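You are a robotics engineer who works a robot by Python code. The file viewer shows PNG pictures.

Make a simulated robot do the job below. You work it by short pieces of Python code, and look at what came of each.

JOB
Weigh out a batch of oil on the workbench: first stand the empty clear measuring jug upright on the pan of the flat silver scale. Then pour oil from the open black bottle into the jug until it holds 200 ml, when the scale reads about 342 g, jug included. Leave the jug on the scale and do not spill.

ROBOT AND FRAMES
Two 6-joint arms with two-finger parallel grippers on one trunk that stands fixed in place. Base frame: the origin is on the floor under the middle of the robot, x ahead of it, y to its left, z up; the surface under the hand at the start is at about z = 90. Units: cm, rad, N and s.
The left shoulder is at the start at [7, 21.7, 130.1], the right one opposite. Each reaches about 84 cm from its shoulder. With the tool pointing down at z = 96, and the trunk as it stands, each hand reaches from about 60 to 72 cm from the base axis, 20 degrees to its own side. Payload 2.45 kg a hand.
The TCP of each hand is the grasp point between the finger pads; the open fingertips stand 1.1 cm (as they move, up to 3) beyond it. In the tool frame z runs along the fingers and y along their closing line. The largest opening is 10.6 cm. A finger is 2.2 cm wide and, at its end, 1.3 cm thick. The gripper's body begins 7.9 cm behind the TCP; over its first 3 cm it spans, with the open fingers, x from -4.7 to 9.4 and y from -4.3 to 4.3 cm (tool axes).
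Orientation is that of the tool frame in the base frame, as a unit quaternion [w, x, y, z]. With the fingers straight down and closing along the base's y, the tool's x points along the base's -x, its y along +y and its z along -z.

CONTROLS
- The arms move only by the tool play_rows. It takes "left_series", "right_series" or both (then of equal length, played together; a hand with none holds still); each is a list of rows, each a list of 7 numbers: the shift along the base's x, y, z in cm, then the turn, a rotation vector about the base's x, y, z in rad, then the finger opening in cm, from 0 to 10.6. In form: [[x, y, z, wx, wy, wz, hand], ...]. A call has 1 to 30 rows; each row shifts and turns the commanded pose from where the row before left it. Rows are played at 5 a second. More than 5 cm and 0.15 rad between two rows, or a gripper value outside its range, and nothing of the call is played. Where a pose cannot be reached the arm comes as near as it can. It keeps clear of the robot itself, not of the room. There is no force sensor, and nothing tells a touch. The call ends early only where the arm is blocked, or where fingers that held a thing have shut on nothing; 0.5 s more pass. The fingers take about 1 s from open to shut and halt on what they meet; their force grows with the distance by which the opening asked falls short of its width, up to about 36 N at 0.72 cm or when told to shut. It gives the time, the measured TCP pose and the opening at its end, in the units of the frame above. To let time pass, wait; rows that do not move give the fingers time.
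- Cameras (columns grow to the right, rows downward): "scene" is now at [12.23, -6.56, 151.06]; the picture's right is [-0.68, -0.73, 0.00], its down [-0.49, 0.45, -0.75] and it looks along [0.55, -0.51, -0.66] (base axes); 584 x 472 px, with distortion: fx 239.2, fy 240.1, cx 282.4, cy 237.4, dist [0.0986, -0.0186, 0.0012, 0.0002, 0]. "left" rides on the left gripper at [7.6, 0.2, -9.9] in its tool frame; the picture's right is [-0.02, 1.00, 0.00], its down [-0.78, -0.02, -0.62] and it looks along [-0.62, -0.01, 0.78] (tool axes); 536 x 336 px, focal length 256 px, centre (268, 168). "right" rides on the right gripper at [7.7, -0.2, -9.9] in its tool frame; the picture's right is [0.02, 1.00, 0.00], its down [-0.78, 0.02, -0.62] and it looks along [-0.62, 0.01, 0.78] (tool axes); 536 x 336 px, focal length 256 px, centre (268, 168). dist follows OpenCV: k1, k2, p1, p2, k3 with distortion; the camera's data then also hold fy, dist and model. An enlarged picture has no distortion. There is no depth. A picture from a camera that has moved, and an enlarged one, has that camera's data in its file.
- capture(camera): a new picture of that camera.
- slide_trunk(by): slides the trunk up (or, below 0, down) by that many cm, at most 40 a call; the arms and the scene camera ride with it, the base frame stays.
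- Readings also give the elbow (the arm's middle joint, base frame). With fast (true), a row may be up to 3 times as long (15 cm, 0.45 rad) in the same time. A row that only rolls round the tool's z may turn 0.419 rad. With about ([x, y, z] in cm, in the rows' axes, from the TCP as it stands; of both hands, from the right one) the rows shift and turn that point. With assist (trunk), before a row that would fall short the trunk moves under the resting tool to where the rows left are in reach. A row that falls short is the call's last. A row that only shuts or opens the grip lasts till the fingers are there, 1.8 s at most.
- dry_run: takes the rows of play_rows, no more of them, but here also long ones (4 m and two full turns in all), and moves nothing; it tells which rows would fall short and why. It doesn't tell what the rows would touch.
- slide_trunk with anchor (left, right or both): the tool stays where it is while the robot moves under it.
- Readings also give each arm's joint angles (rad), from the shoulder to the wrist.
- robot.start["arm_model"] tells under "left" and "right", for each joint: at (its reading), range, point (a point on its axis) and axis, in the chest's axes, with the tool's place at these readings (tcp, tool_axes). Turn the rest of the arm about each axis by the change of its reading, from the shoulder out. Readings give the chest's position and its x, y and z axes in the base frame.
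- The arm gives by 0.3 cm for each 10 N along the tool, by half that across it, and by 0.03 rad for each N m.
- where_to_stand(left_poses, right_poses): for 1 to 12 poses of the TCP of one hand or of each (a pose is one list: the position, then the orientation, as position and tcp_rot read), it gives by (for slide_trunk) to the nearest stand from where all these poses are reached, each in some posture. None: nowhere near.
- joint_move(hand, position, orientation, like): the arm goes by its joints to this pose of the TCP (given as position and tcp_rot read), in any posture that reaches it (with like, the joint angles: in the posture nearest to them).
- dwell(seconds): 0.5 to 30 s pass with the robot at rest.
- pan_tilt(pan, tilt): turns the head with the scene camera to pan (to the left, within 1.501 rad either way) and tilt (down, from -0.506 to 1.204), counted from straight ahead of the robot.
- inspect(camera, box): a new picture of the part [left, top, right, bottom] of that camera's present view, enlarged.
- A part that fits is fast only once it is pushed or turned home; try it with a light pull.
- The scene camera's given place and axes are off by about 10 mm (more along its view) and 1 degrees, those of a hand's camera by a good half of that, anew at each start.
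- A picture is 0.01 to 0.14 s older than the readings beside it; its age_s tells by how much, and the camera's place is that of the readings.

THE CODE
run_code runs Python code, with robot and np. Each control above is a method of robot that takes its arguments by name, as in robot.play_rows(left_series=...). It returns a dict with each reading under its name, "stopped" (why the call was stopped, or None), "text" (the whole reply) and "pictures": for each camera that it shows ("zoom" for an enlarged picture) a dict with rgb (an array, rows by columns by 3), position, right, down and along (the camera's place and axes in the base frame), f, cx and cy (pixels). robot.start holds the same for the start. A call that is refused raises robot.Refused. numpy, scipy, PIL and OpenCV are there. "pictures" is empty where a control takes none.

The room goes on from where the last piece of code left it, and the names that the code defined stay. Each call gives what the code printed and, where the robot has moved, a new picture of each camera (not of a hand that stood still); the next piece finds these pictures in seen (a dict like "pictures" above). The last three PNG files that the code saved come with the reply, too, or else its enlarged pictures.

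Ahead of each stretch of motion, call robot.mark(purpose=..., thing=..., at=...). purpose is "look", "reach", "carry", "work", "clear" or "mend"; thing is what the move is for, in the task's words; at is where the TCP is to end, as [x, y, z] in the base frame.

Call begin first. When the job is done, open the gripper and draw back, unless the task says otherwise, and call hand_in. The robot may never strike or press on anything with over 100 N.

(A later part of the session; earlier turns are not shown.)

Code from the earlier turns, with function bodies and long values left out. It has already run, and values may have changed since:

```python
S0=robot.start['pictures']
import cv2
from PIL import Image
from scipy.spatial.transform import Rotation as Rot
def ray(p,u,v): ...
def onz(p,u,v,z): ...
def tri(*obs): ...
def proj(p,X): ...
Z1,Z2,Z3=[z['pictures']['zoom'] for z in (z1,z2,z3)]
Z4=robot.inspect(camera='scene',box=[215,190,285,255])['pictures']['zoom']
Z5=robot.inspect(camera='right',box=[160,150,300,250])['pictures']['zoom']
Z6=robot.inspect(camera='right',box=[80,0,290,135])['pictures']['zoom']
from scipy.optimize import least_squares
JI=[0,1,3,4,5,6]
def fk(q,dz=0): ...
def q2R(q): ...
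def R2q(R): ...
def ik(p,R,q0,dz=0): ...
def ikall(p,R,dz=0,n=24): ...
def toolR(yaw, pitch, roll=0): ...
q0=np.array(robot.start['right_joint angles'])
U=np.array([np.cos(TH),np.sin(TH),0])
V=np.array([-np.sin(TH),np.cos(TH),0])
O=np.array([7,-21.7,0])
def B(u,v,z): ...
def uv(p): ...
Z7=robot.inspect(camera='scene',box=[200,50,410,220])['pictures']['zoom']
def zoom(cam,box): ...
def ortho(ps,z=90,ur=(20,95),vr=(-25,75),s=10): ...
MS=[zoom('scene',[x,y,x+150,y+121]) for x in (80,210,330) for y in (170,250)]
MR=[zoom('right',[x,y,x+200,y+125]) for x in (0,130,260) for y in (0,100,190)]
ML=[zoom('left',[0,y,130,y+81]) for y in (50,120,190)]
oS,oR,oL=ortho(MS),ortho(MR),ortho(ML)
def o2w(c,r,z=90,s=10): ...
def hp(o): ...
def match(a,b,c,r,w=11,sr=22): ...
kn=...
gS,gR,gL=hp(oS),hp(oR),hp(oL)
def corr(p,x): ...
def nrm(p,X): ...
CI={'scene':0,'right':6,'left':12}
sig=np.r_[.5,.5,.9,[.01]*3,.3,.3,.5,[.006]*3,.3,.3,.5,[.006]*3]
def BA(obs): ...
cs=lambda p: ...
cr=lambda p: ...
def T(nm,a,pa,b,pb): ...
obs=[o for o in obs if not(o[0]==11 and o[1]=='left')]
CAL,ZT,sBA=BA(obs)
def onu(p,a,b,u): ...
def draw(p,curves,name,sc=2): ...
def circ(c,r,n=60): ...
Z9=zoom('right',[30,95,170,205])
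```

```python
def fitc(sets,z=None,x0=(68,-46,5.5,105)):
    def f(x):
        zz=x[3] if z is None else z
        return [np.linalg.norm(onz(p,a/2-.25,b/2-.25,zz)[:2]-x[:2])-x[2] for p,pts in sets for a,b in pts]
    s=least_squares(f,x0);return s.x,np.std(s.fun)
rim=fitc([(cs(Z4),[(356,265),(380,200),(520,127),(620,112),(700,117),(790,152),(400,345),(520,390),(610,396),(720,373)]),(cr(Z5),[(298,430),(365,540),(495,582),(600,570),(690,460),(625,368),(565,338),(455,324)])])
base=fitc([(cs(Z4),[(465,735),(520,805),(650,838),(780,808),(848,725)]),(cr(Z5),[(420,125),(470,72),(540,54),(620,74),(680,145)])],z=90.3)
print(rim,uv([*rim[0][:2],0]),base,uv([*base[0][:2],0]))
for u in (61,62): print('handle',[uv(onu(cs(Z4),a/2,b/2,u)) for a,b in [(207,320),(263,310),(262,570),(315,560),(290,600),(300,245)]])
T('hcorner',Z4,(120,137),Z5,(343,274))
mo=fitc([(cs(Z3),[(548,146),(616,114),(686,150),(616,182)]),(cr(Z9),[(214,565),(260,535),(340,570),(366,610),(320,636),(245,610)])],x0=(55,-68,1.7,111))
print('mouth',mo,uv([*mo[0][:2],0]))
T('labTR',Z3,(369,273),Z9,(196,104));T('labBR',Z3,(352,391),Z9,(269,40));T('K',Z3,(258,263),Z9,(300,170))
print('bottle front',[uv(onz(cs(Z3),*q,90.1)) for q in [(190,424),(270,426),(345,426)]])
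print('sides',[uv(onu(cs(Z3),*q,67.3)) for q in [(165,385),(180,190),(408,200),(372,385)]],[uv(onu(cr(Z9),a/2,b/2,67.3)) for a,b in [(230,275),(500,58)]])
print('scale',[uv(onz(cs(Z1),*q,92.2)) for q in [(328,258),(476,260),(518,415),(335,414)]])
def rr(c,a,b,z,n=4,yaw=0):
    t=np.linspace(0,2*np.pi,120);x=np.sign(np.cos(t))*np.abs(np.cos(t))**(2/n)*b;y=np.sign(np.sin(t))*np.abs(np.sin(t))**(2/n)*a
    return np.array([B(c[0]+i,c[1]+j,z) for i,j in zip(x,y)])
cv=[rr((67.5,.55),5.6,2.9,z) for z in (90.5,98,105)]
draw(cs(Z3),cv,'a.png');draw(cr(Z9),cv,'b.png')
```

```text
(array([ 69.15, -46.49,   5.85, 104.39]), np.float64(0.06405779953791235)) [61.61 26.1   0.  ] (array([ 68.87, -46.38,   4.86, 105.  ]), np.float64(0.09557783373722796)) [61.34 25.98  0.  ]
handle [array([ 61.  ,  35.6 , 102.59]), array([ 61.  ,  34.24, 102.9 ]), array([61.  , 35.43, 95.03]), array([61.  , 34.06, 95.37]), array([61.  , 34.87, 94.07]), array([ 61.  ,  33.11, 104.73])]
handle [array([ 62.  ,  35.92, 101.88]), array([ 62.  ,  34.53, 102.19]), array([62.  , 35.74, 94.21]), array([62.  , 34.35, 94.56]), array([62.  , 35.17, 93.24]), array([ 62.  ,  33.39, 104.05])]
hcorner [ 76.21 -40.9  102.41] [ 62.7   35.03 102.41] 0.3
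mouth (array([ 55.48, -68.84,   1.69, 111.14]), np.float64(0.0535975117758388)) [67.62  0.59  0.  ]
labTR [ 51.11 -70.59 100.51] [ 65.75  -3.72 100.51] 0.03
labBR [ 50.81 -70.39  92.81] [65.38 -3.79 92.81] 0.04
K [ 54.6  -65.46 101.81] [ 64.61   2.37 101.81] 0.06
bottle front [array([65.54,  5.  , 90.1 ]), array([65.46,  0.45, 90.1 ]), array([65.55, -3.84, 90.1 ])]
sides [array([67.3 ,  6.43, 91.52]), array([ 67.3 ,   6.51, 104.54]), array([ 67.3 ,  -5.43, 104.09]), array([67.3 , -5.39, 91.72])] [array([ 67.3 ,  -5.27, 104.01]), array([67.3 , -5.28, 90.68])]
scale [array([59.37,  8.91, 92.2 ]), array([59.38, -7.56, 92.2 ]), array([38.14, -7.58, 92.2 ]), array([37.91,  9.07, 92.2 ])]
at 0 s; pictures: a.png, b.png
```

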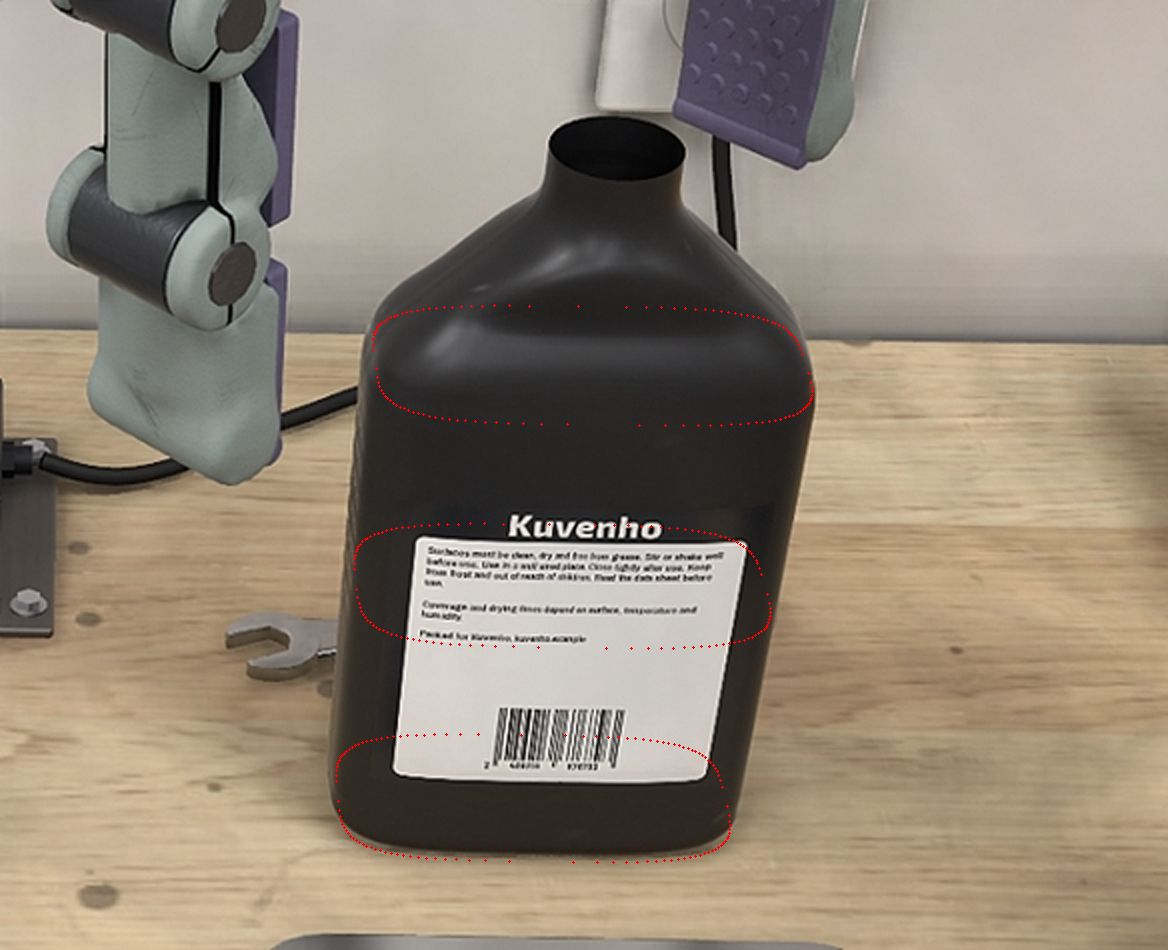

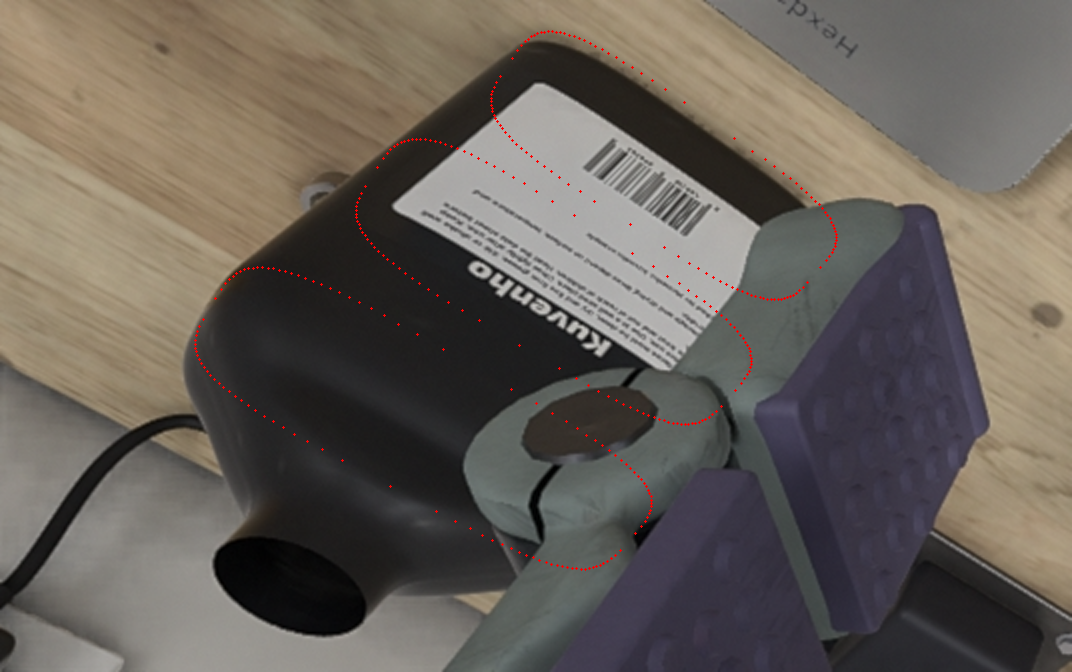

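```python
def segd(a,b,c,d,n=40):
    P=a+np.linspace(0,1,n)[:,None]*(b-a);e=d-c;t=np.clip((P-c)@e/(e@e),0,1)
    return np.linalg.norm(P-(c+t[:,None]*e),axis=1).min()
DISP=B(40.3,.7,92.2);JC=B(50.5,0.3,106.6)
YU=-44.7
def pourpose(a,gp,tilt,lip,L=12.5):
    Rb=toolR(YU-a,0,tilt)  # x = bottle up, z = bottle wide axis
    R=Rb@toolR(0,0).T@toolR(0,gp)
    return lip-Rb@np.array([L,1.7,0]),R
qg=np.array([.88,.36,0,1.15,-1.32,-1.58,-.48])
for gp in (0,10):
  for a in (20,35,50,60,70):
    for dz in (0,-10,-15,-20):
        dirb=np.sin(np.radians(a))*U+np.cos(np.radians(a))*V
        p,R=pourpose(a,gp,80,JC+2*dirb+[0,0,4.5])
        q,e=ik(p,R,qg,dz)
        if e>.1: continue
        pts=fk(q,dz)[2];out=[]
        for cam in (B(-7,14.4,151+dz),B(-9,8,151+dz)):
            for tg in (DISP,JC): out+= [segd(pts[1],pts[3],cam,tg),segd(pts[3],pts[5],cam,tg)]
        print(gp,a,dz,q[JI],'el',uv(pts[3]).round(0),'wr',uv(pts[5]).round(0),np.round(out,0))
```

```text
0 20 0 [ 0.2   0.34  1.69 -1.09 -1.19 -0.52] el [ 13.  -1. 103.] wr [ 35.  21. 111.] [13.  6. 16. 16.  9.  7. 13. 17.]
0 20 -10 [ 0.33  0.41  1.84 -0.93 -1.31 -0.77] el [16. -0. 95.] wr [ 35.  21. 111.] [14.  7. 18. 16. 10.  8. 15. 17.]
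0 20 -15 [ 0.43  0.43  1.88 -0.87 -1.36 -0.9 ] el [19.  1. 92.] wr [ 35.  21. 111.] [14.  7. 19. 15. 11.  8. 16. 17.]
0 20 -20 [ 0.55  0.43  1.89 -0.83 -1.4  -1.02] el [20.  3. 89.] wr [ 35.  21. 111.] [15.  8. 20. 15. 12.  9. 17. 17.]
0 35 0 [ 0.44  0.29  1.36 -1.24 -1.34 -0.42] el [ 16.   4. 106.] wr [ 41.  25. 111.] [10.  6. 16. 16.  8.  8. 13. 17.]
0 35 -10 [ 0.54  0.34  1.52 -1.15 -1.4  -0.68] el [19.  5. 98.] wr [ 41.  25. 111.] [11.  8. 18. 17. 10.  9. 15. 18.]
0 35 -15 [ 0.63  0.35  1.56 -1.11 -1.42 -0.8 ] el [20.  6. 94.] wr [ 41.  25. 111.] [12.  9. 19. 17. 11. 10. 16. 18.]
0 35 -20 [ 0.73  0.36  1.57 -1.09 -1.44 -0.91] el [22.  7. 91.] wr [ 41.  25. 111.] [12. 10. 20. 17. 11. 11. 17. 18.]
0 50 0 [ 0.71  0.3   0.94 -1.34 -1.48 -0.27] el [ 21.   8. 110.] wr [ 48.  26. 111.] [ 4.  5. 14. 14.  5.  6. 13. 15.]
0 50 -10 [ 0.77  0.33  1.14 -1.3  -1.51 -0.53] el [ 22.   8. 102.] wr [ 48.  26. 111.] [ 7.  7. 17. 16.  7.  8. 15. 17.]
0 50 -15 [ 0.84  0.34  1.18 -1.29 -1.52 -0.64] el [23.  9. 99.] wr [ 48.  26. 111.] [ 8.  8. 18. 16.  8.  9. 16. 17.]
0 50 -20 [ 0.93  0.34  1.19 -1.29 -1.52 -0.74] el [24. 10. 96.] wr [ 48.  26. 111.] [ 9.  9. 19. 17.  9. 10. 17. 18.]
0 60 0 [ 1.    0.3   0.43 -1.41 -1.55 -0.05] el [ 24.  12. 117.] wr [ 52.  26. 111.] [ 0.  6.  9. 10.  2.  9.  9. 11.]
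0 60 -10 [ 0.97  0.34  0.8  -1.38 -1.59 -0.39] el [ 24.  10. 107.] wr [ 52.  26. 111.] [ 4.  5. 14. 14.  5.  7. 13. 15.]
0 60 -15 [ 1.02  0.35  0.86 -1.39 -1.59 -0.5 ] el [ 25.  11. 103.] wr [ 52.  26. 111.] [ 5.  6. 15. 15.  6.  8. 15. 16.]
0 60 -20 [ 1.1   0.35  0.87 -1.4  -1.58 -0.6 ] el [ 26.  11. 100.] wr [ 52.  26. 111.] [ 6.  7. 16. 15.  7.  9. 16. 17.]
10 20 0 [ 0.09  0.47  1.81 -0.88 -1.11 -0.53] el [ 13.  -6. 104.] wr [ 34.  18. 111.] [13.  3. 16. 13.  9.  4. 13. 14.]
10 20 -10 [ 0.23  0.59  1.95 -0.67 -1.27 -0.75] el [18. -6. 97.] wr [ 34.  18. 111.] [14.  3. 18. 12. 10.  4. 15. 13.]
10 20 -15 [ 0.33  0.63  1.99 -0.58 -1.35 -0.86] el [20. -5. 93.] wr [ 34.  18. 111.] [15.  3. 19. 12. 11.  4. 16. 13.]
10 20 -20 [ 0.46  0.64  2.   -0.52 -1.41 -0.97] el [22. -3. 90.] wr [ 34.  18. 111.] [15.  3. 20. 11. 12.  4. 17. 13.]
10 35 0 [ 0.32  0.38  1.54 -1.06 -1.23 -0.49] el [ 16.   0. 105.] wr [ 39.  21. 111.] [12.  5. 16. 14.  9.  6. 13. 15.]
10 35 -10 [ 0.44  0.44  1.69 -0.92 -1.33 -0.74] el [19.  1. 97.] wr [ 39.  21. 111.] [13.  5. 18. 14. 10.  6. 15. 15.]
10 35 -15 [ 0.53  0.46  1.72 -0.87 -1.38 -0.85] el [21.  2. 94.] wr [ 39.  21. 111.] [13.  6. 19. 14. 11.  7. 16. 15.]
10 35 -20 [ 0.64  0.46  1.73 -0.84 -1.41 -0.97] el [22.  3. 91.] wr [ 39.  21. 111.] [13.  7. 20. 14. 12.  8. 17. 16.]
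10 50 0 [ 0.54  0.35  1.21 -1.2  -1.37 -0.38] el [ 19.   5. 108.] wr [ 45.  24. 111.] [ 7.  4. 16. 14.  6.  5. 13. 15.]
10 50 -10 [ 0.64  0.39  1.37 -1.12 -1.43 -0.63] el [ 21.   5. 100.] wr [ 45.  24. 111.] [ 8.  6. 18. 15.  8.  7. 15. 16.]
10 50 -15 [ 0.72  0.4   1.4  -1.1  -1.45 -0.74] el [22.  6. 96.] wr [ 45.  24. 111.] [ 9.  7. 19. 15.  9.  8. 16. 16.]
10 50 -20 [ 0.81  0.41  1.41 -1.09 -1.46 -0.85] el [24.  7. 94.] wr [ 45.  24. 111.] [10.  8. 20. 16. 10.  9. 17. 17.]
10 60 0 [ 0.72  0.35  0.92 -1.27 -1.45 -0.27] el [ 22.   7. 111.] wr [ 49.  24. 111.] [ 3.  3. 14. 12.  4.  5. 12. 13.]
10 60 -10 [ 0.78  0.38  1.12 -1.22 -1.5  -0.53] el [ 23.   7. 103.] wr [ 49.  24. 111.] [ 6.  5. 16. 14.  6.  6. 15. 15.]
10 60 -15 [ 0.85  0.39  1.16 -1.22 -1.5  -0.64] el [24.  8. 99.] wr [ 49.  24. 111.] [ 7.  6. 17. 15.  7.  7. 16. 16.]
10 60 -20 [ 0.95  0.4   1.17 -1.22 -1.51 -0.74] el [25.  9. 96.] wr [ 49.  24. 111.] [ 8.  7. 18. 15.  8.  9. 17. 16.]
10 70 0 [ 0.98  0.35  0.47 -1.35 -1.52 -0.08] el [ 25.  10. 117.] wr [ 53.  24. 111.] [ 0.  5.  9.  9.  1.  8.  9. 10.]
10 70 -10 [ 0.96  0.39  0.8  -1.32 -1.56 -0.4 ] el [ 25.   9. 107.] wr [ 53.  24. 111.] [ 3.  4. 13. 12.  4.  6. 13. 13.]
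10 70 -15 [ 1.02  0.4   0.86 -1.32 -1.57 -0.51] el [ 26.   9. 103.] wr [ 53.  24. 111.] [ 4.  5. 15. 13.  5.  7. 14. 14.]
10 70 -20 [ 1.11  0.4   0.87 -1.34 -1.57 -0.6 ] el [ 26.  10. 100.] wr [ 53.  24. 111.] [ 5.  6. 15. 14.  6.  8. 15. 15.]
at 0 s; pictures: none, as the robot has not moved
```

```python
st=robot.start
def pose(r): return np.array(r['right_position']),q2R(r['right_tcp_rot'])
P0,R0=pose(st)
def ontool(p,a,b,x,P,R):
    o,d=ray(p,a,b);o=R.T@(o-P);d=R.T@d;return o+d*(x-o[0])/d[0]
for nm,q in [('kn c',(590,425)),('kn out',(465,465)),('pad rear',(800,400)),('pad tip',(935,210)),('tip out',(765,225)),('pad2 tip',(755,475))]:
    print(nm,ontool(cr(Z9),q[0]/2,q[1]/2,1.1,P0,R0),ontool(Z9,q[0]/2,q[1]/2,1.1,P0,R0))
for nm,q in [('Ltip',(165,129)),('Rtip',(381,133)),('Lkn2',(53,230)),('Lkn2out',(24,243)),('Rkn2',(494,235)),('Lpad2rear',(96,226))]:
    print(nm,ontool(cr(S0['right']),*q,1.1,P0,R0),ontool(S0['right'],*q,1.1,P0,R0))
H=B(62.4,35.15,98.5);Rh=toolR(-52,20)
pre=H-Rh[:,2]*10
for dz in (0,-8,-12):
  for nm,p,R in [('pre',pre,Rh),('grasp',H-Rh[:,2]*1.5,Rh),('place',B(53.3,8.9,100.6)-toolR(-63,20)[:,2]*1.5,toolR(-63,20))]:
    q,e=ik(p,R,[.6,.08,0,1.05,-.9,-.8,-2.08],dz);pts=fk(q,dz)[2];print(dz,nm,q,round(e,2),uv(pts[3]),uv(pts[5]))
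print(robot.where_to_stand(right_poses=[list(pre)+R2q(Rh),list(H)+R2q(Rh)])['text'])
rv=Rot.from_matrix(Rh@R0.T).as_rotvec();print(rv)
print(robot.dry_run(right_series=[list(pre-P0)+list(rv)+[3]])['text'])
qpre,_=ik(pre,Rh,[.6,.08,0,1.05,-.9,-.8,-2.08])
for s in np.linspace(0,1,11):
    p,R,pts=fk(q0+(qpre-q0)*s);print(round(s,1),'tcp',uv(p),'cam',uv(p+R@[9,0,-10]),'wr',uv(pts[5]),'el',uv(pts[3]))
```

```text
kn c [ 1.1  -5.91 -1.98] [ 1.1  -6.32 -1.62]
kn out [ 1.1  -6.46 -2.39] [ 1.1  -6.9  -2.06]
pad rear [ 1.1  -4.72 -1.68] [ 1.1  -5.05 -1.3 ]
pad tip [ 1.1  -4.61  0.74] [ 1.1  -4.94  1.27]
tip out [ 1.1  -5.79  0.47] [ 1.1  -6.19  0.99]
pad2 tip [ 1.1  -4.7  -2.44] [ 1.1  -5.03 -2.11]
Ltip [ 1.1  -4.63  0.78] [ 1.1  -4.96  1.31]
Rtip [1.1  5.55 0.8 ] [1.1  5.85 1.33]
Lkn2 [ 1.1  -6.02 -5.06] [ 1.1  -6.43 -4.9 ]
Lkn2out [ 1.1  -6.51 -5.51] [ 1.1  -6.96 -5.37]
Rkn2 [ 1.1   6.87 -5.04] [ 1.1   7.28 -4.86]
Lpad2rear [ 1.1  -4.88 -4.9 ] [ 1.1  -5.22 -4.72]
0 pre [ 0.57 -0.1   0.    1.16 -1.14 -1.07 -1.99] 0.0 [ 11.01  15.16 106.89] [ 32.85  38.93 109.34]
0 grasp [ 0.83  0.03  0.    0.66 -1.17 -0.9  -1.74] 0.0 [ 17.53  16.12 112.17] [ 40.78  37.92 106.44]
0 place [-0.02  0.52  0.    1.84 -0.62 -1.34 -1.89] 0.0 [ 11.9   -8.76 104.18] [ 32.6   15.74 108.54]
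-8 pre [ 0.63 -0.11  0.    1.32 -1.06 -1.17 -2.2 ] 0.0 [ 11.67  16.29 100.01] [ 32.85  38.93 109.34]
-8 grasp [ 0.81  0.03  0.    0.94 -1.   -1.02 -2.03] 0.0 [ 17.32  15.77 103.66] [ 40.78  37.92 106.44]
-8 place [ 0.05  0.66  0.    1.99 -0.46 -1.52 -1.99] 0.0 [ 15.61 -10.01  98.74] [ 32.6   15.74 108.54]
-12 pre [ 0.68 -0.12  0.    1.37 -1.03 -1.23 -2.28] 0.0 [12.33 17.13 97.02] [ 32.85  38.93 109.34]
-12 grasp [ 0.83  0.04  0.    1.02 -0.95 -1.08 -2.13] 0.0 [ 17.69  16.07 100.28] [ 40.78  37.92 106.44]
-12 place [ 0.11  0.72  0.    2.04 -0.38 -1.61 -2.04] 0.0 [ 17.59 -10.2   96.29] [ 32.6   15.74 108.54]
by: -20.0
[-1.33  0.65  1.9 ]
right hand would fall short: row 1 (row 1: joint 2 at its end (1 is at the shoulder); short by 37.9 cm and 2.059 rad; another posture of the arm reaches the last pose; with assist the robot looks for a place from which the rows are in reach)
0.0 tcp [ 32.02   8.02 129.22] cam [ 25.61   1.7  139.22] wr [ 32.01   8.03 150.92] el [ 16.15 -19.71 145.72]
0.1 tcp [ 40.27   8.28 127.78] cam [ 33.31  -0.11 135.67] wr [ 35.9   5.9 148.9] el [ 19.33 -20.47 140.07]
0.2 tcp [ 47.89   8.33 125.86] cam [ 40.73  -1.25 132.03] wr [ 39.67   4.53 145.58] el [ 21.85 -19.94 134.08]
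0.3 tcp [ 54.44   8.24 123.09] cam [ 47.22  -1.83 128.32] wr [ 43.02   4.25 141.1 ] el [ 23.6  -18.14 128.07]
0.4 tcp [ 59.53   8.42 119.34] cam [ 52.31  -1.66 124.56] wr [ 45.68   5.32 135.76] el [ 24.48 -15.15 122.35]
0.5 tcp [ 62.88   9.37 114.86] cam [ 55.72  -0.27 120.93] wr [ 47.32   7.9  129.91] el [ 24.44 -11.15 117.19]
0.6 tcp [ 64.36  11.56 110.14] cam [ 57.44   2.88 117.74] wr [ 47.68  12.01 124.02] el [ 23.46  -6.35 112.85]
0.7 tcp [ 63.99  15.32 105.88] cam [ 57.52   8.22 115.3 ] wr [ 46.53  17.51 118.57] el [ 21.55  -1.01 109.54]
0.8 tcp [ 61.93  20.78 102.75] cam [ 55.97  15.93 113.79] wr [ 43.7   24.13 114.03] el [ 18.77   4.56 107.4 ]
0.9 tcp [ 58.29  27.88 101.3 ] cam [ 52.55  25.8  113.29] wr [ 39.13  31.45 110.84] el [ 15.22  10.05 106.51]
1.0 tcp [ 53.08  36.34 101.92] cam [ 46.81  37.15 113.8 ] wr [ 32.85  38.93 109.34] el [ 11.01  15.16 106.89]
at 0 s; pictures: scene
```

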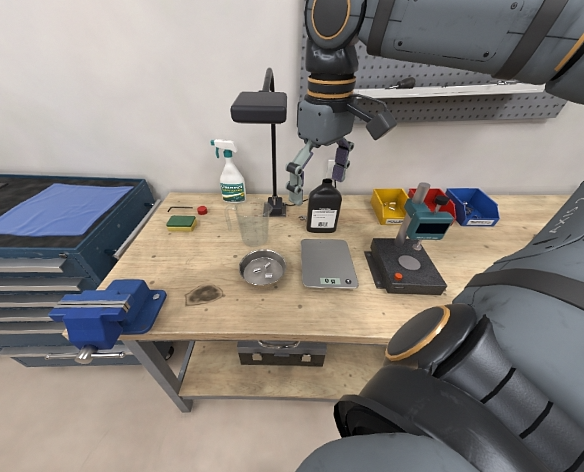

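```python
for nm,p,R in [('pre',pre,Rh),('pre6',H-Rh[:,2]*6,Rh),('grasp',H-Rh[:,2]*1.5,Rh),('H',H,Rh),('place',B(53.3,8.9,100.6)-toolR(-63,20)[:,2]*1.5,toolR(-63,20)),('bottle60',B(67,1.5,99),toolR(YU-60,5)),('bottle55',B(67,1.5,99),toolR(YU-55,5))]:
    print(nm,robot.where_to_stand(right_poses=[list(p)+R2q(R)])['text'],robot.dry_run(right_series=[list(p-P0)+list(Rot.from_matrix(R@R0.T).as_rotvec())+[3]])['text'][-230:])
def boxd(P,lo,hi): return np.linalg.norm(np.maximum(np.maximum(np.array(lo)-P,P-np.array(hi)),0),axis=1)
OB={'lamp':([38,14,132],[58,28,145]),'lamp2':([55,14,128],[85,31,145]),'jug':([55.5,19,90],[67.5,36,104.5]),'bottle':([64.8,-5.3,90],[70.4,6.4,111.2]),'gauge':([38,-36,90],[60,-16,116]),'bowl':([37,14.5,90],[53,30.5,96]),'vise':([15,49,90],[41,80,106]),'table':([24,-90,80],[93,71,90.1])}
def body(q,dz=0):
    p,R,pts=fk(q,dz)
    S=[(p+R@np.array(t),r) for t,r in [([0,6,0],1.5),([0,-6,0],1.5),([0,0,2],2),([0,6,-5],1.5),([0,-6,-5],1.5),([0,0,-11],5.5),([8.5,0,-10.5],3),([0,0,-16],4.5)]]
    S+=[(pts[5]+(pts[3]-pts[5])*s,4.5+2*s) for s in np.linspace(0,1,7)]
    return uv(np.array([s[0] for s in S])),np.array([s[1] for s in S])
def clear(qs,dz=0):
    out={k:99 for k in OB}
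    for q in qs:
        P,r=body(q,dz)
        for k in OB: out[k]=min(out[k],round(float((boxd(P,*OB[k])-r).min()),1))
    return out
for t,yaw,pit in [((46,30,114),-45,20),((44,30,114),-40,20),((42,28,114),-30,25),((44,32,112),-35,25),((40,26,116),-25,30),((42,33,110),-30,25),((45,36,110),-45,25),((47,37,110),-52,20)]:
    p=B(*t);R=toolR(yaw,pit);q,e=ik(p,R,qpre)
    qs=[q0+(q-q0)*s for s in np.linspace(0,1,25)]
    T_=np.array([fk(x)[0] for x in qs]);d=(p-P0)/np.linalg.norm(p-P0)
    print(t,yaw,pit,q[JI],round(e,2),'dev',np.linalg.norm(np.cross(T_-P0,d),axis=1).max().round(1),T_[:,2].min().round(1),clear(qs))
```

```text
pre by: -20.0 would fall short: row 1 (row 1: joint 2 at its end (1 is at the shoulder); short by 37.9 cm and 2.059 rad; another posture of the arm reaches the last pose; with assist the robot looks for a place from which the rows are in reach)
pre6 by: -20.0 would fall short: row 1 (row 1: joint 2 at its end (1 is at the shoulder); short by 39.8 cm and 2.059 rad; another posture of the arm reaches the last pose; with assist the robot looks for a place from which the rows are in reach)
grasp by: -20.0 would fall short: row 1 (row 1: joint 2 at its end (1 is at the shoulder); short by 42.0 cm and 2.042 rad; another posture of the arm reaches the last pose; with assist the robot looks for a place from which the rows are in reach)
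H by: -20.0 would fall short: row 1 (row 1: joint 2 at its end (1 is at the shoulder); short by 42.8 cm and 2.042 rad; another posture of the arm reaches the last pose; with assist the robot looks for a place from which the rows are in reach)
place by: 0.0 would fall short: row 1 (row 1: joint 2 at its end (1 is at the shoulder); short by 19.2 cm and 1.274 rad; another posture of the arm reaches the last pose; with assist the robot looks for a place from which the rows are in reach)
bottle60 by: None  short: row 1 (row 1: joint 2 at its end (1 is at the shoulder); short by 26.2 cm and 1.065 rad; the last pose is in reach with the trunk moved by -15.0 cm; with assist the robot looks for a place from which the rows are in reach)
bottle55 by: -30.0  short: row 1 (row 1: joint 2 at its end (1 is at the shoulder); short by 25.9 cm and 1.082 rad; the last pose is in reach with the trunk moved by -10.0 cm; with assist the robot looks for a place from which the rows are in reach)
(46, 30, 114) -45 20 [ 0.34 -0.15  1.92 -0.9  -1.23 -2.57] 0.0 dev 10.6 112.7 {'lamp': -2.7, 'lamp2': 3.2, 'jug': 4.9, 'bottle': 16.1, 'gauge': 8.2, 'bowl': 11.6, 'vise': 14.6, 'table': 10.4}
(44, 30, 114) -40 20 [ 0.27 -0.19  2.02 -0.84 -1.19 -2.67] 0.0 dev 9.3 112.6 {'lamp': -2.2, 'lamp2': 5.2, 'jug': 6.4, 'bottle': 18.0, 'gauge': 8.4, 'bowl': 11.1, 'vise': 14.0, 'table': 10.3}
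(42, 28, 114) -30 25 [ 0.19 -0.01  2.2  -0.49 -1.34 -2.79] 0.0 dev 7.0 112.6 {'lamp': -2.0, 'lamp2': 7.9, 'jug': 9.6, 'bottle': 20.3, 'gauge': 8.5, 'bowl': 11.4, 'vise': 15.6, 'table': 10.5}
(44, 32, 112) -35 25 [ 0.29 -0.15  1.98 -0.7  -1.23 -2.72] 0.0 dev 9.6 111.2 {'lamp': -2.4, 'lamp2': 5.4, 'jug': 5.6, 'bottle': 17.6, 'gauge': 8.4, 'bowl': 10.3, 'vise': 11.3, 'table': 10.4}
(40, 26, 116) -25 30 [ 0.22  0.18  2.33 -0.24 -1.58 -2.78] 0.0 dev 7.0 113.7 {'lamp': -1.4, 'lamp2': 9.1, 'jug': 12.7, 'bottle': 21.7, 'gauge': 8.5, 'bowl': 13.2, 'vise': 18.3, 'table': 10.4}
(42, 33, 110) -30 25 [ 0.2  -0.2   2.02 -0.66 -1.15 -2.78] 0.0 dev 9.4 109.2 {'lamp': -1.9, 'lamp2': 6.7, 'jug': 6.0, 'bottle': 17.5, 'gauge': 8.4, 'bowl': 8.3, 'vise': 9.5, 'table': 10.4}
(45, 36, 110) -45 25 [ 0.42 -0.27  1.69 -1.01 -1.21 -2.47] 0.0 dev 16.1 108.2 {'lamp': -1.9, 'lamp2': 1.7, 'jug': 1.0, 'bottle': 13.3, 'gauge': 7.8, 'bowl': 7.5, 'vise': 7.5, 'table': 10.5}
(47, 37, 110) -52 20 [ 0.51 -0.27  1.49 -1.2  -1.2  -2.24] 0.0 dev 20.3 107.3 {'lamp': -1.2, 'lamp2': 1.3, 'jug': -1.2, 'bottle': 8.6, 'gauge': 7.5, 'bowl': 6.7, 'vise': 6.7, 'table': 10.9}
at 0 s; pictures: scene
```

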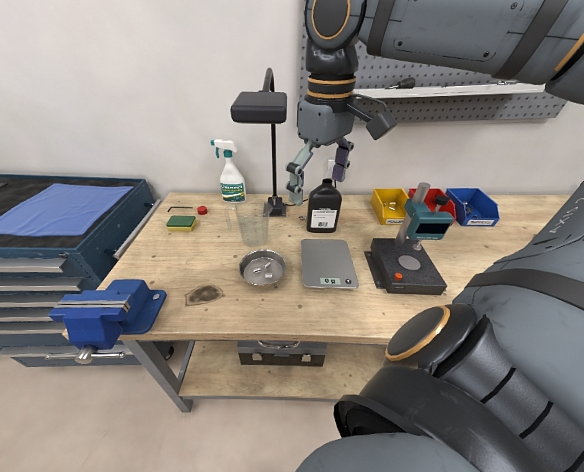

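```python
ZL0=zoom('scene',[215,55,305,130])
robot.mark(purpose='reach',thing='clear measuring jug',at=[35.7,-38.7,117.2])
r1=robot.slide_trunk(by=-12);print(r1['text'])
S1={c:robot.capture(camera=c)['pictures'][c] for c in ('scene','right','left')}
ZL1=zoom('scene',[195,0,325,105])
Image.fromarray(ZL0['rgb']).save('a.png');Image.fromarray(ZL1['rgb']).save('b.png')
```

```text
clock: 1.9
left_position: [40.08, 33.68, 117.07]
left_tcp_rot: [0.0, 0.001, 1.0, -0.001]
left_gripper_width: 10.61
left_joint angles: [0.075, 2.557, 0.0, 1.908, 2.546, -1.363, 0.185]
left_elbow: [8.09, 38.12, 143.08]
right_position: [35.66, -38.63, 117.13]
right_tcp_rot: [-0.001, 0.0, 1.0, 0.0]
right_gripper_width: 10.6
right_joint angles: [0.335, 2.121, 0.0, 1.974, 2.197, -1.681, 0.344]
right_elbow: [4.93, -46.99, 133.77]
trunk travel left (down, up): [-65.4, 28.6]
chest position: [0.22, 0.04, 118.11]
chest axes: [[1.0, 0.0, -0.0018], [0.0, 1.0, 0.0003], [0.0018, -0.0003, 1.0]]
head pan, tilt: [-0.752, 0.724]
at 2 s; pictures: scene, right, left, a.png, b.png
```

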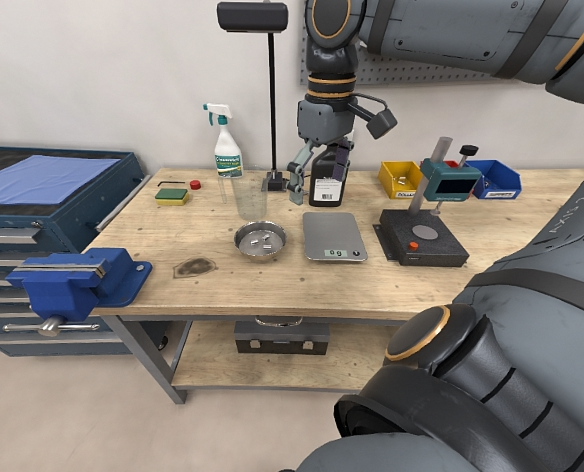

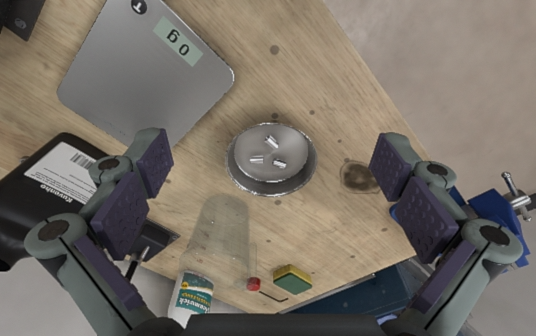

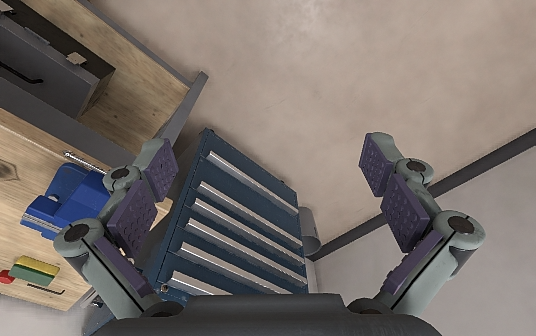

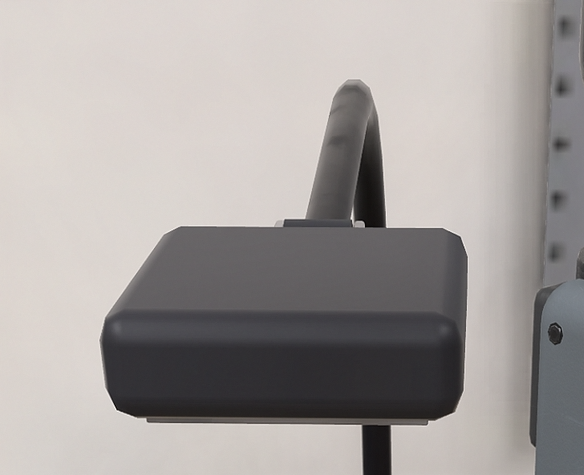

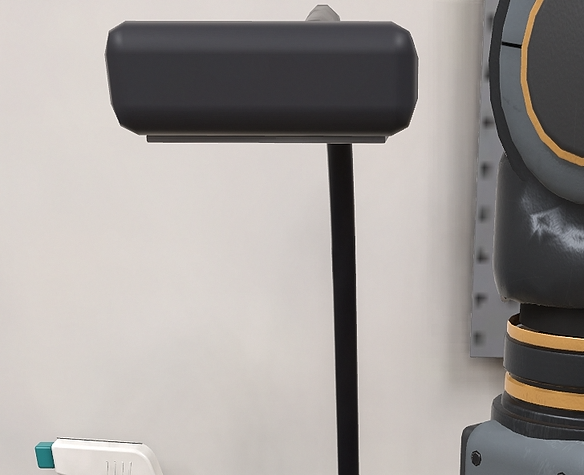

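```python
for a,b in [((146,423),(147,142)),((428,425),(385,142)),((101,343),(105,58)),((466,380),(417,95))]:
    X,e=tri((cs(ZL0),*a),(cs(ZL1),*b));print(uv(X),e)
print('back',uv(onz(cs(ZL0),180,227,141.5)),uv(onz(cs(ZL0),445,229,141.5)))
print('gauge',[uv(tri((cs(S0['scene']),*a),(cs(S1['scene']),*b))[0]) for a,b in [((424,184),(447,138)),((441,199),(469,148))]])
OB['lamp']=([33,14.3,137],[43,24,142.5]);OB['lamp2']=([42,18,137],[83,20.5,146]);OB['pole']=([80,18,90],[84,20.5,146])
q1=np.array(r1['right_joint angles']);P1,R1=pose(r1);DZ=-12
print(clear([q1],DZ))
for t,yaw,pit in [((46,30,114),-45,20),((44,30,110),-40,25),((44,32,110),-45,25),((42,28,110),-45,25),((44,32,112),-45,30),((42,33,108),-40,25),((45,34,110),-45,25),((45,30,110),-52,25),((44,28,108),-52,25)]:
    p=B(*t);R=toolR(yaw,pit);q,e=ik(p,R,qpre,DZ)
    qs=[q1+(q-q1)*s for s in np.linspace(0,1,25)]
    T_=np.array([fk(x,DZ)[0] for x in qs]);d=(p-P1)/np.linalg.norm(p-P1)
    print(t,yaw,pit,q[JI],round(e,2),'dev',np.linalg.norm(np.cross(T_-P1,d),axis=1).max().round(1),T_[:,2].min().round(1),clear(qs,DZ))
    print('   ',robot.dry_run(right_series=[list(p-P1)+list(Rot.from_matrix(R@R1.T).as_rotvec())+[3]])['text'][100:230])
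```

```text
[ 41.06  23.51 136.48] [np.float64(0.028624698139665245), np.float64(0.028624698139668753)]
[ 41.01  15.51 136.5 ] [np.float64(0.006803152205503658), np.float64(0.006803152205514746)]
[ 40.94  24.51 138.59] [np.float64(0.0007728018835789939), np.float64(0.0007728018835712806)]
[ 40.99  14.46 137.69] [np.float64(0.0003308352364708798), np.float64(0.00033083523648310613)]
back [ 40.39  21.94 141.5 ] [ 40.32  15.05 141.5 ]
gauge [array([ 54.75, -23.39, 116.82]), array([ 45.26, -22.83, 118.03])]
{'lamp': 1.9, 'lamp2': 9.6, 'jug': 26.1, 'bottle': 27.7, 'gauge': 18.3, 'bowl': 19.0, 'vise': 37.0, 'table': 23.2, 'pole': 43.5}
(46, 30, 114) -45 20 [ 0.62 -0.16  1.95 -0.88 -1.46 -2.79] 0.0 dev 11.8 109.1 {'lamp': 1.9, 'lamp2': 8.6, 'jug': 1.9, 'bottle': 13.9, 'gauge': 6.1, 'bowl': 7.2, 'vise': 14.6, 'table': 0.9, 'pole': 24.1}
    cm and 2.147 rad; another posture of the arm reaches the last pose; with assist the robot looks for a place from which the rows ar
(44, 30, 110) -40 25 [ 0.52 -0.17  2.04 -0.77 -1.49 -2.84] 0.0 dev 10.4 106.5 {'lamp': 1.9, 'lamp2': 8.6, 'jug': 2.4, 'bottle': 15.2, 'gauge': 6.3, 'bowl': 5.0, 'vise': 12.3, 'table': 0.7, 'pole': 26.6}
    cm and 2.164 rad; another posture of the arm reaches the last pose; with assist the robot looks for a place from which the rows ar
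(44, 32, 110) -45 25 [ 0.57 -0.27  1.92 -0.94 -1.45 -2.76] 0.0 dev 12.9 106.3 {'lamp': 1.9, 'lamp2': 8.6, 'jug': 0.0, 'bottle': 13.7, 'gauge': 6.0, 'bowl': 4.5, 'vise': 10.6, 'table': 0.7, 'pole': 24.1}
    cm and 2.129 rad; the last pose is in reach with the trunk moved by -5.0 cm; with assist the robot looks for a place from which th
(42, 28, 110) -45 25 [ 0.47 -0.27  2.1  -0.92 -1.49 -2.85] 0.0 dev 10.4 106.1 {'lamp': 1.9, 'lamp2': 8.6, 'jug': 3.1, 'bottle': 15.8, 'gauge': 6.4, 'bowl': 4.4, 'vise': 14.1, 'table': 0.7, 'pole': 27.2}
    cm and 2.094 rad; the last pose is in reach with the trunk moved by -5.0 cm; with assist the robot looks for a place from which th
(44, 32, 112) -45 30 [ 0.68 -0.23  1.89 -0.88 -1.61 -2.8 ] 0.0 dev 13.5 108.0 {'lamp': 1.9, 'lamp2': 8.7, 'jug': 0.9, 'bottle': 13.3, 'gauge': 5.9, 'bowl': 6.4, 'vise': 11.4, 'table': 1.2, 'pole': 23.8}
    cm and 2.094 rad; another posture of the arm reaches the last pose; with assist the robot looks for a place from which the rows ar
(42, 33, 108) -40 25 [ 0.47 -0.35  2.   -0.93 -1.36 -2.83] 0.0 dev 12.3 104.4 {'lamp': 1.9, 'lamp2': 8.6, 'jug': 2.2, 'bottle': 14.7, 'gauge': 6.2, 'bowl': 2.6, 'vise': 8.7, 'table': 0.6, 'pole': 26.1}
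    cm and 2.199 rad; the last pose is in reach with the trunk moved by -15.0 cm; with assist the robot looks for a place from which t
(45, 34, 110) -45 25 [ 0.62 -0.26  1.83 -0.95 -1.44 -2.72] 0.0 dev 14.3 106.1 {'lamp': 1.9, 'lamp2': 8.6, 'jug': -1.3, 'bottle': 12.5, 'gauge': 5.9, 'bowl': 4.5, 'vise': 9.1, 'table': 0.8, 'pole': 22.4}
    cm and 2.147 rad; the last pose is in reach with the trunk moved by -5.0 cm; with assist the robot looks for a place from which th
(45, 30, 110) -52 25 [ 0.6  -0.23  1.88 -1.01 -1.5  -2.68] 0.0 dev 13.1 106.6 {'lamp': 1.9, 'lamp2': 8.6, 'jug': -0.9, 'bottle': 12.3, 'gauge': 5.9, 'bowl': 5.0, 'vise': 12.4, 'table': 0.8, 'pole': 22.6}
    cm and 2.025 rad; another posture of the arm reaches the last pose; with assist the robot looks for a place from which the rows ar
(44, 28, 108) -52 25 [ 0.5  -0.22  1.97 -1.   -1.49 -2.68] 0.0 dev 11.3 105.4 {'lamp': 1.9, 'lamp2': 8.6, 'jug': 0.1, 'bottle': 13.5, 'gauge': 6.2, 'bowl': 3.8, 'vise': 13.5, 'table': 0.6, 'pole': 24.2}
    cm and 2.007 rad; the last pose is in reach with the trunk moved by -5.0 cm; with assist the robot looks for a place from which th
at 2 s; pictures: scene
```

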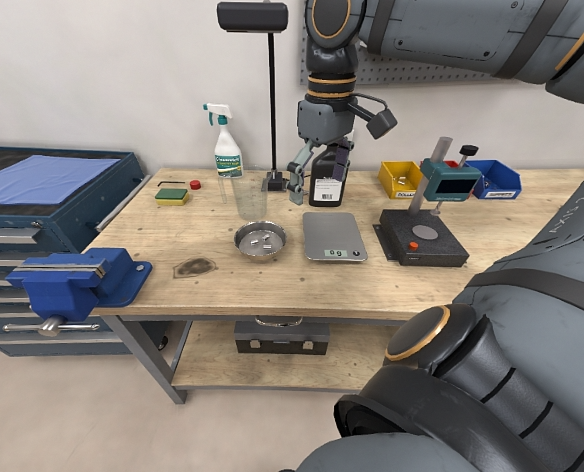

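```python
OB['lamp']=([40.8,14.3,136.4],[50,24.6,140.5]);OB['lamp2']=([48,18,136],[83,20.5,146])
pts=fk(q1,DZ)[2]
def rad(px,a,b):
    o,d=ray(cs(S1['scene']),*px);e=(b-a)/np.linalg.norm(b-a);n=np.cross(d,e);n/=np.linalg.norm(n)
    t=np.linalg.lstsq(np.c_[d,-e],a-o,rcond=None)[0]
    return round(abs((a-o)@n),1),round(t[1],1)
print('forearm',[rad(px,pts[3],pts[5]) for px in [(385,58),(440,66),(500,79),(545,87),(560,98),(582,104)]])
print('upper',[rad(px,pts[3],pts[1]) for px in [(470,278),(520,248),(560,212),(583,182)]])
res=[]
for u in (38,42,46):
 for v in (22,26,30,34):
  for z in (108,112,116):
   for yaw in (-45,-35,-25):
    for pit in (20,30,40):
     p=B(u,v,z);R=toolR(yaw,pit);q,e=ik(p,R,[.5,-.1,0,2,-.8,-1.5,-2.7],DZ)
     if e>.05 or q[1]<-.12 or q[6]<-2.92: continue
     c=clear([q1+(q-q1)*s for s in np.linspace(0,1,16)],DZ)
     res.append((min(c['table']+2,c['jug'],c['bowl'],c['lamp']+1),(u,v,z,yaw,pit),q[JI],c))
res.sort(key=lambda r:-r[0])
for r in res[:10]: print(r)
```

```text
forearm [(np.float64(3.4), np.float64(26.1)), (np.float64(3.0), np.float64(20.3)), (np.float64(3.0), np.float64(14.8)), (np.float64(2.9), np.float64(11.2)), (np.float64(3.4), np.float64(9.6)), (np.float64(3.5), np.float64(8.0))]
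upper [(np.float64(5.1), np.float64(23.1)), (np.float64(4.0), np.float64(18.8)), (np.float64(3.7), np.float64(14.7)), (np.float64(4.0), np.float64(11.6))]
(6.6, (46, 22, 116, -25, 20), array([ 0.42,  0.84,  2.28,  0.23, -1.57, -2.43]), {'lamp': 5.7, 'lamp2': 8.7, 'jug': 8.3, 'bottle': 18.0, 'gauge': 7.1, 'bowl': 10.4, 'vise': 22.3, 'table': 4.6, 'pole': 30.2})
(6.3, (46, 22, 112, -25, 20), array([ 0.27,  0.88,  2.3 ,  0.18, -1.46, -2.33]), {'lamp': 5.5, 'lamp2': 11.8, 'jug': 6.7, 'bottle': 17.9, 'gauge': 7.3, 'bowl': 7.9, 'vise': 20.9, 'table': 4.3, 'pole': 30.2})
(6.0, (46, 22, 112, -25, 40), array([ 0.59,  0.69,  2.12,  0.36, -1.87, -2.58]), {'lamp': 5.5, 'lamp2': 8.6, 'jug': 7.6, 'bottle': 17.8, 'gauge': 6.5, 'bowl': 10.6, 'vise': 20.9, 'table': 4.0, 'pole': 30.5})
(5.8, (46, 22, 112, -25, 30), array([ 0.43,  0.79,  2.23,  0.3 , -1.67, -2.47]), {'lamp': 5.5, 'lamp2': 10.1, 'jug': 7.4, 'bottle': 18.0, 'gauge': 7.0, 'bowl': 9.4, 'vise': 20.9, 'table': 3.8, 'pole': 30.4})
(5.8, (46, 22, 116, -25, 30), array([ 0.58,  0.73,  2.19,  0.3 , -1.78, -2.56]), {'lamp': 4.8, 'lamp2': 6.8, 'jug': 8.9, 'bottle': 18.0, 'gauge': 6.7, 'bowl': 11.8, 'vise': 22.3, 'table': 4.6, 'pole': 30.4})
(5.3, (46, 26, 116, -45, 40), array([ 0.87,  0.1 ,  1.89, -0.53, -1.99, -2.82]), {'lamp': 4.3, 'lamp2': 5.6, 'jug': 5.4, 'bottle': 13.5, 'gauge': 5.8, 'bowl': 9.8, 'vise': 18.9, 'table': 4.2, 'pole': 24.6})
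(5.2, (42, 22, 116, -25, 30), array([ 0.57,  0.65,  2.32,  0.23, -1.9 , -2.57]), {'lamp': 5.5, 'lamp2': 9.1, 'jug': 11.0, 'bottle': 19.9, 'gauge': 6.8, 'bowl': 10.8, 'vise': 22.1, 'table': 3.2, 'pole': 33.8})
(5.2, (46, 22, 108, -25, 30), array([ 0.29,  0.82,  2.24,  0.27, -1.56, -2.4 ]), {'lamp': 5.3, 'lamp2': 13.1, 'jug': 6.2, 'bottle': 18.0, 'gauge': 7.0, 'bowl': 6.7, 'vise': 20.2, 'table': 3.2, 'pole': 30.4})
(5.2, (46, 26, 116, -35, 40), array([ 0.83,  0.22,  1.96, -0.26, -2.  , -2.84]), {'lamp': 4.2, 'lamp2': 5.4, 'jug': 6.3, 'bottle': 15.3, 'gauge': 6.1, 'bowl': 9.7, 'vise': 18.7, 'table': 4.2, 'pole': 27.1})
(5.2, (46, 26, 116, -25, 40), array([ 0.8 ,  0.37,  2.  ,  0.05, -1.98, -2.82]), {'lamp': 4.2, 'lamp2': 5.4, 'jug': 7.6, 'bottle': 17.0, 'gauge': 6.1, 'bowl': 9.7, 'vise': 18.7, 'table': 4.5, 'pole': 29.0})
at 2 s; pictures: none, as the robot has not moved
```

```python
def body(q,dz=0):
    p,R,pts=fk(q,dz)
    S=[(p+R@np.array(t),r) for t,r in [([0,6,0],1.5),([0,-6,0],1.5),([0,0,2],2),([0,6,-5],1.5),([0,-6,-5],1.5),([0,0,-11],5.5),([8.5,0,-10.5],3),([0,0,-16],4.2)]]
    S+=[(pts[5]+(pts[3]-pts[5])*s,r) for s,r in zip(np.linspace(0,1,7),(4.2,3.7,3.5,3.5,3.8,4.2,5))]
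    return uv(np.array([s[0] for s in S])),np.array([s[1] for s in S])
p=B(45,25.5,111);R=toolR(-35,20);q,e=ik(p,R,[.5,-.1,0,2,-.8,-1.5,-2.7],DZ)
c=clear([q1+(q-q1)*s for s in np.linspace(0,1,30)],DZ);print(q,e,c)
if min(c.values())>3 and e<.05:
    robot.mark(purpose='reach',thing='clear measuring jug',at=list(H-Rh[:,2]*1.5))
    r=robot.joint_move(hand='right',position=list(p),orientation=R2q(R),like=list(q));print(r['text'])
```

```text
[ 0.41  0.15  0.    2.2  -0.46 -1.52 -2.77] 9.13316699931894e-11 {'lamp': 5.5, 'lamp2': 13.0, 'jug': 5.0, 'bottle': 17.2, 'gauge': 8.6, 'bowl': 5.6, 'vise': 17.0, 'table': 2.1, 'pole': 29.4}
at 2 s; pictures: none, as the robot has not moved
```

```python
p=B(46,23,113.5);R=toolR(-31,20);q,e=ik(p,R,[.5,.4,0,2,-.3,-1.5,-2.6],DZ)
c=clear([q1+(q-q1)*s for s in np.linspace(0,1,30)],DZ);print(q,e,c)
if min(c.values())>3.5 and e<.05:
    robot.mark(purpose='reach',thing='clear measuring jug',at=list(H-Rh[:,2]*1.5))
    r=robot.joint_move(hand='right',position=list(p),orientation=R2q(R),like=list(q));print(r['text'])
    CP,CR=p,R
```

```text
[ 0.42  0.49  0.    2.25 -0.12 -1.61 -2.61] 3.8161185992526654e-13 {'lamp': 5.7, 'lamp2': 10.7, 'jug': 6.4, 'bottle': 17.9, 'gauge': 8.8, 'bowl': 8.0, 'vise': 20.3, 'table': 2.1, 'pole': 29.7}
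at 2 s; pictures: none, as the robot has not moved
```

```python
for s in np.linspace(0,1,11):
    pp,RR,pts=fk(q1+(q-q1)*s,DZ);print(round(s,1),'tcp',uv(pp),'wr',uv(pts[5]),'el',uv(pts[3]))
from scipy.spatial.transform import Slerp
def sim(way,q,dz,n=8):
    qs=[];p0,R0_,_=fk(q,dz);em=0
    for p1,R1_ in way:
        sl=Slerp([0,1],Rot.from_matrix([R0_,R1_]))
        for s in np.linspace(0,1,n+1)[1:]:
            q,e=ik(p0+(p1-p0)*s,sl(s).as_matrix(),q,dz);qs.append(q);em=max(em,e)
        p0,R0_=p1,R1_
    return qs,em
qs,e=sim([(H-Rh[:,2]*9,Rh),(H-Rh[:,2]*1.5,Rh)],q,DZ)
for x in qs[:9]: pp,RR,pts=fk(x,DZ);print(x[JI],uv(pp),uv(pts[3]),clear([x],DZ))
print('edge',uv(onz(cs(S1['scene']),280,310,90.1)))
```

```text
0.0 tcp [ 32.03   7.96 117.34] wr [ 32.03   8.   139.04] el [ 16.08 -19.69 133.81]
0.1 tcp [ 35.28   8.28 114.61] wr [ 32.94   7.96 136.18] el [ 18.56 -20.32 129.73]
0.2 tcp [ 38.24   9.39 112.24] wr [ 33.47   8.33 133.39] el [ 20.64 -20.3  125.39]
0.3 tcp [ 40.82  11.17 110.39] wr [ 33.6    9.05 130.75] el [ 22.29 -19.65 120.91]
0.4 tcp [ 42.96  13.41 109.16] wr [ 33.37  10.05 128.34] el [ 23.44 -18.37 116.42]
0.5 tcp [ 44.62  15.86 108.6 ] wr [ 32.8   11.27 126.21] el [ 24.09 -16.5  112.03]
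0.6 tcp [ 45.79  18.27 108.72] wr [ 31.92  12.64 124.42] el [ 24.2  -14.09 107.86]
0.7 tcp [ 46.49  20.38 109.43] wr [ 30.77  14.08 122.99] el [ 23.77 -11.21 104.02]
0.8 tcp [ 46.74  21.96 110.59] wr [ 29.39  15.52 121.94] el [ 22.8   -7.93 100.62]
0.9 tcp [ 46.57  22.87 112.02] wr [ 27.85  16.9  121.25] el [21.32 -4.36 97.73]
1.0 tcp [ 46.   23.  113.5] wr [ 26.19  18.16 120.92] el [19.35 -0.59 95.43]
[ 0.44  0.31  2.17 -0.3  -1.54 -2.7 ] [ 47.    24.65 112.01] [16.83  3.79 93.78] {'lamp': 9.8, 'lamp2': 11.9, 'jug': 7.5, 'bottle': 19.3, 'gauge': 24.0, 'bowl': 13.3, 'vise': 18.5, 'table': 3.1, 'pole': 29.5}
[ 0.46  0.19  2.09 -0.44 -1.47 -2.72] [ 48.    26.31 110.52] [14.84  6.96 93.19] {'lamp': 11.3, 'lamp2': 13.2, 'jug': 5.8, 'bottle': 19.7, 'gauge': 27.6, 'bowl': 11.8, 'vise': 16.9, 'table': 4.7, 'pole': 28.7}
[ 0.48  0.1   1.99 -0.56 -1.4  -2.7 ] [ 49.    27.96 109.03] [13.44  9.36 93.18] {'lamp': 13.0, 'lamp2': 14.8, 'jug': 4.0, 'bottle': 20.3, 'gauge': 30.3, 'bowl': 10.3, 'vise': 15.0, 'table': 6.0, 'pole': 28.1}
[ 0.5   0.03  1.88 -0.67 -1.34 -2.65] [ 50.01  29.61 107.54] [12.56 11.27 93.51] {'lamp': 14.9, 'lamp2': 16.6, 'jug': 2.3, 'bottle': 21.0, 'gauge': 32.3, 'bowl': 8.9, 'vise': 13.1, 'table': 6.9, 'pole': 27.6}
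[ 0.54 -0.02  1.77 -0.76 -1.29 -2.58] [ 51.01  31.27 106.05] [12.14 12.87 94.08] {'lamp': 16.9, 'lamp2': 18.6, 'jug': 0.8, 'bottle': 21.8, 'gauge': 33.8, 'bowl': 7.4, 'vise': 11.5, 'table': 7.2, 'pole': 27.2}
[ 0.58 -0.05  1.64 -0.85 -1.26 -2.49] [ 52.01  32.92 104.56] [12.11 14.28 94.88] {'lamp': 19.0, 'lamp2': 20.7, 'jug': -0.4, 'bottle': 22.8, 'gauge': 34.8, 'bowl': 6.3, 'vise': 10.4, 'table': 7.3, 'pole': 26.9}
[ 0.63 -0.08  1.5  -0.94 -1.23 -2.38] [ 53.01  34.57 103.07] [12.42 15.61 95.92] {'lamp': 21.2, 'lamp2': 23.0, 'jug': -1.4, 'bottle': 23.9, 'gauge': 35.7, 'bowl': 5.6, 'vise': 8.2, 'table': 7.4, 'pole': 26.7}
[ 0.69 -0.09  1.34 -1.02 -1.21 -2.27] [ 54.01  36.22 101.58] [13.02 16.91 97.27] {'lamp': 23.4, 'lamp2': 25.3, 'jug': -2.0, 'bottle': 25.0, 'gauge': 36.3, 'bowl': 4.1, 'vise': 6.3, 'table': 7.6, 'pole': 26.7}
[ 0.71 -0.07  1.3  -1.   -1.2  -2.25] [ 54.89  36.11 101.26] [13.65 16.73 97.53] {'lamp': 23.6, 'lamp2': 25.4, 'jug': -2.0, 'bottle': 24.6, 'gauge': 35.8, 'bowl': 3.9, 'vise': 6.4, 'table': 7.3, 'pole': 25.9}
edge [23.77 15.43 90.1 ]
at 2 s; pictures: none, as the robot has not moved
```

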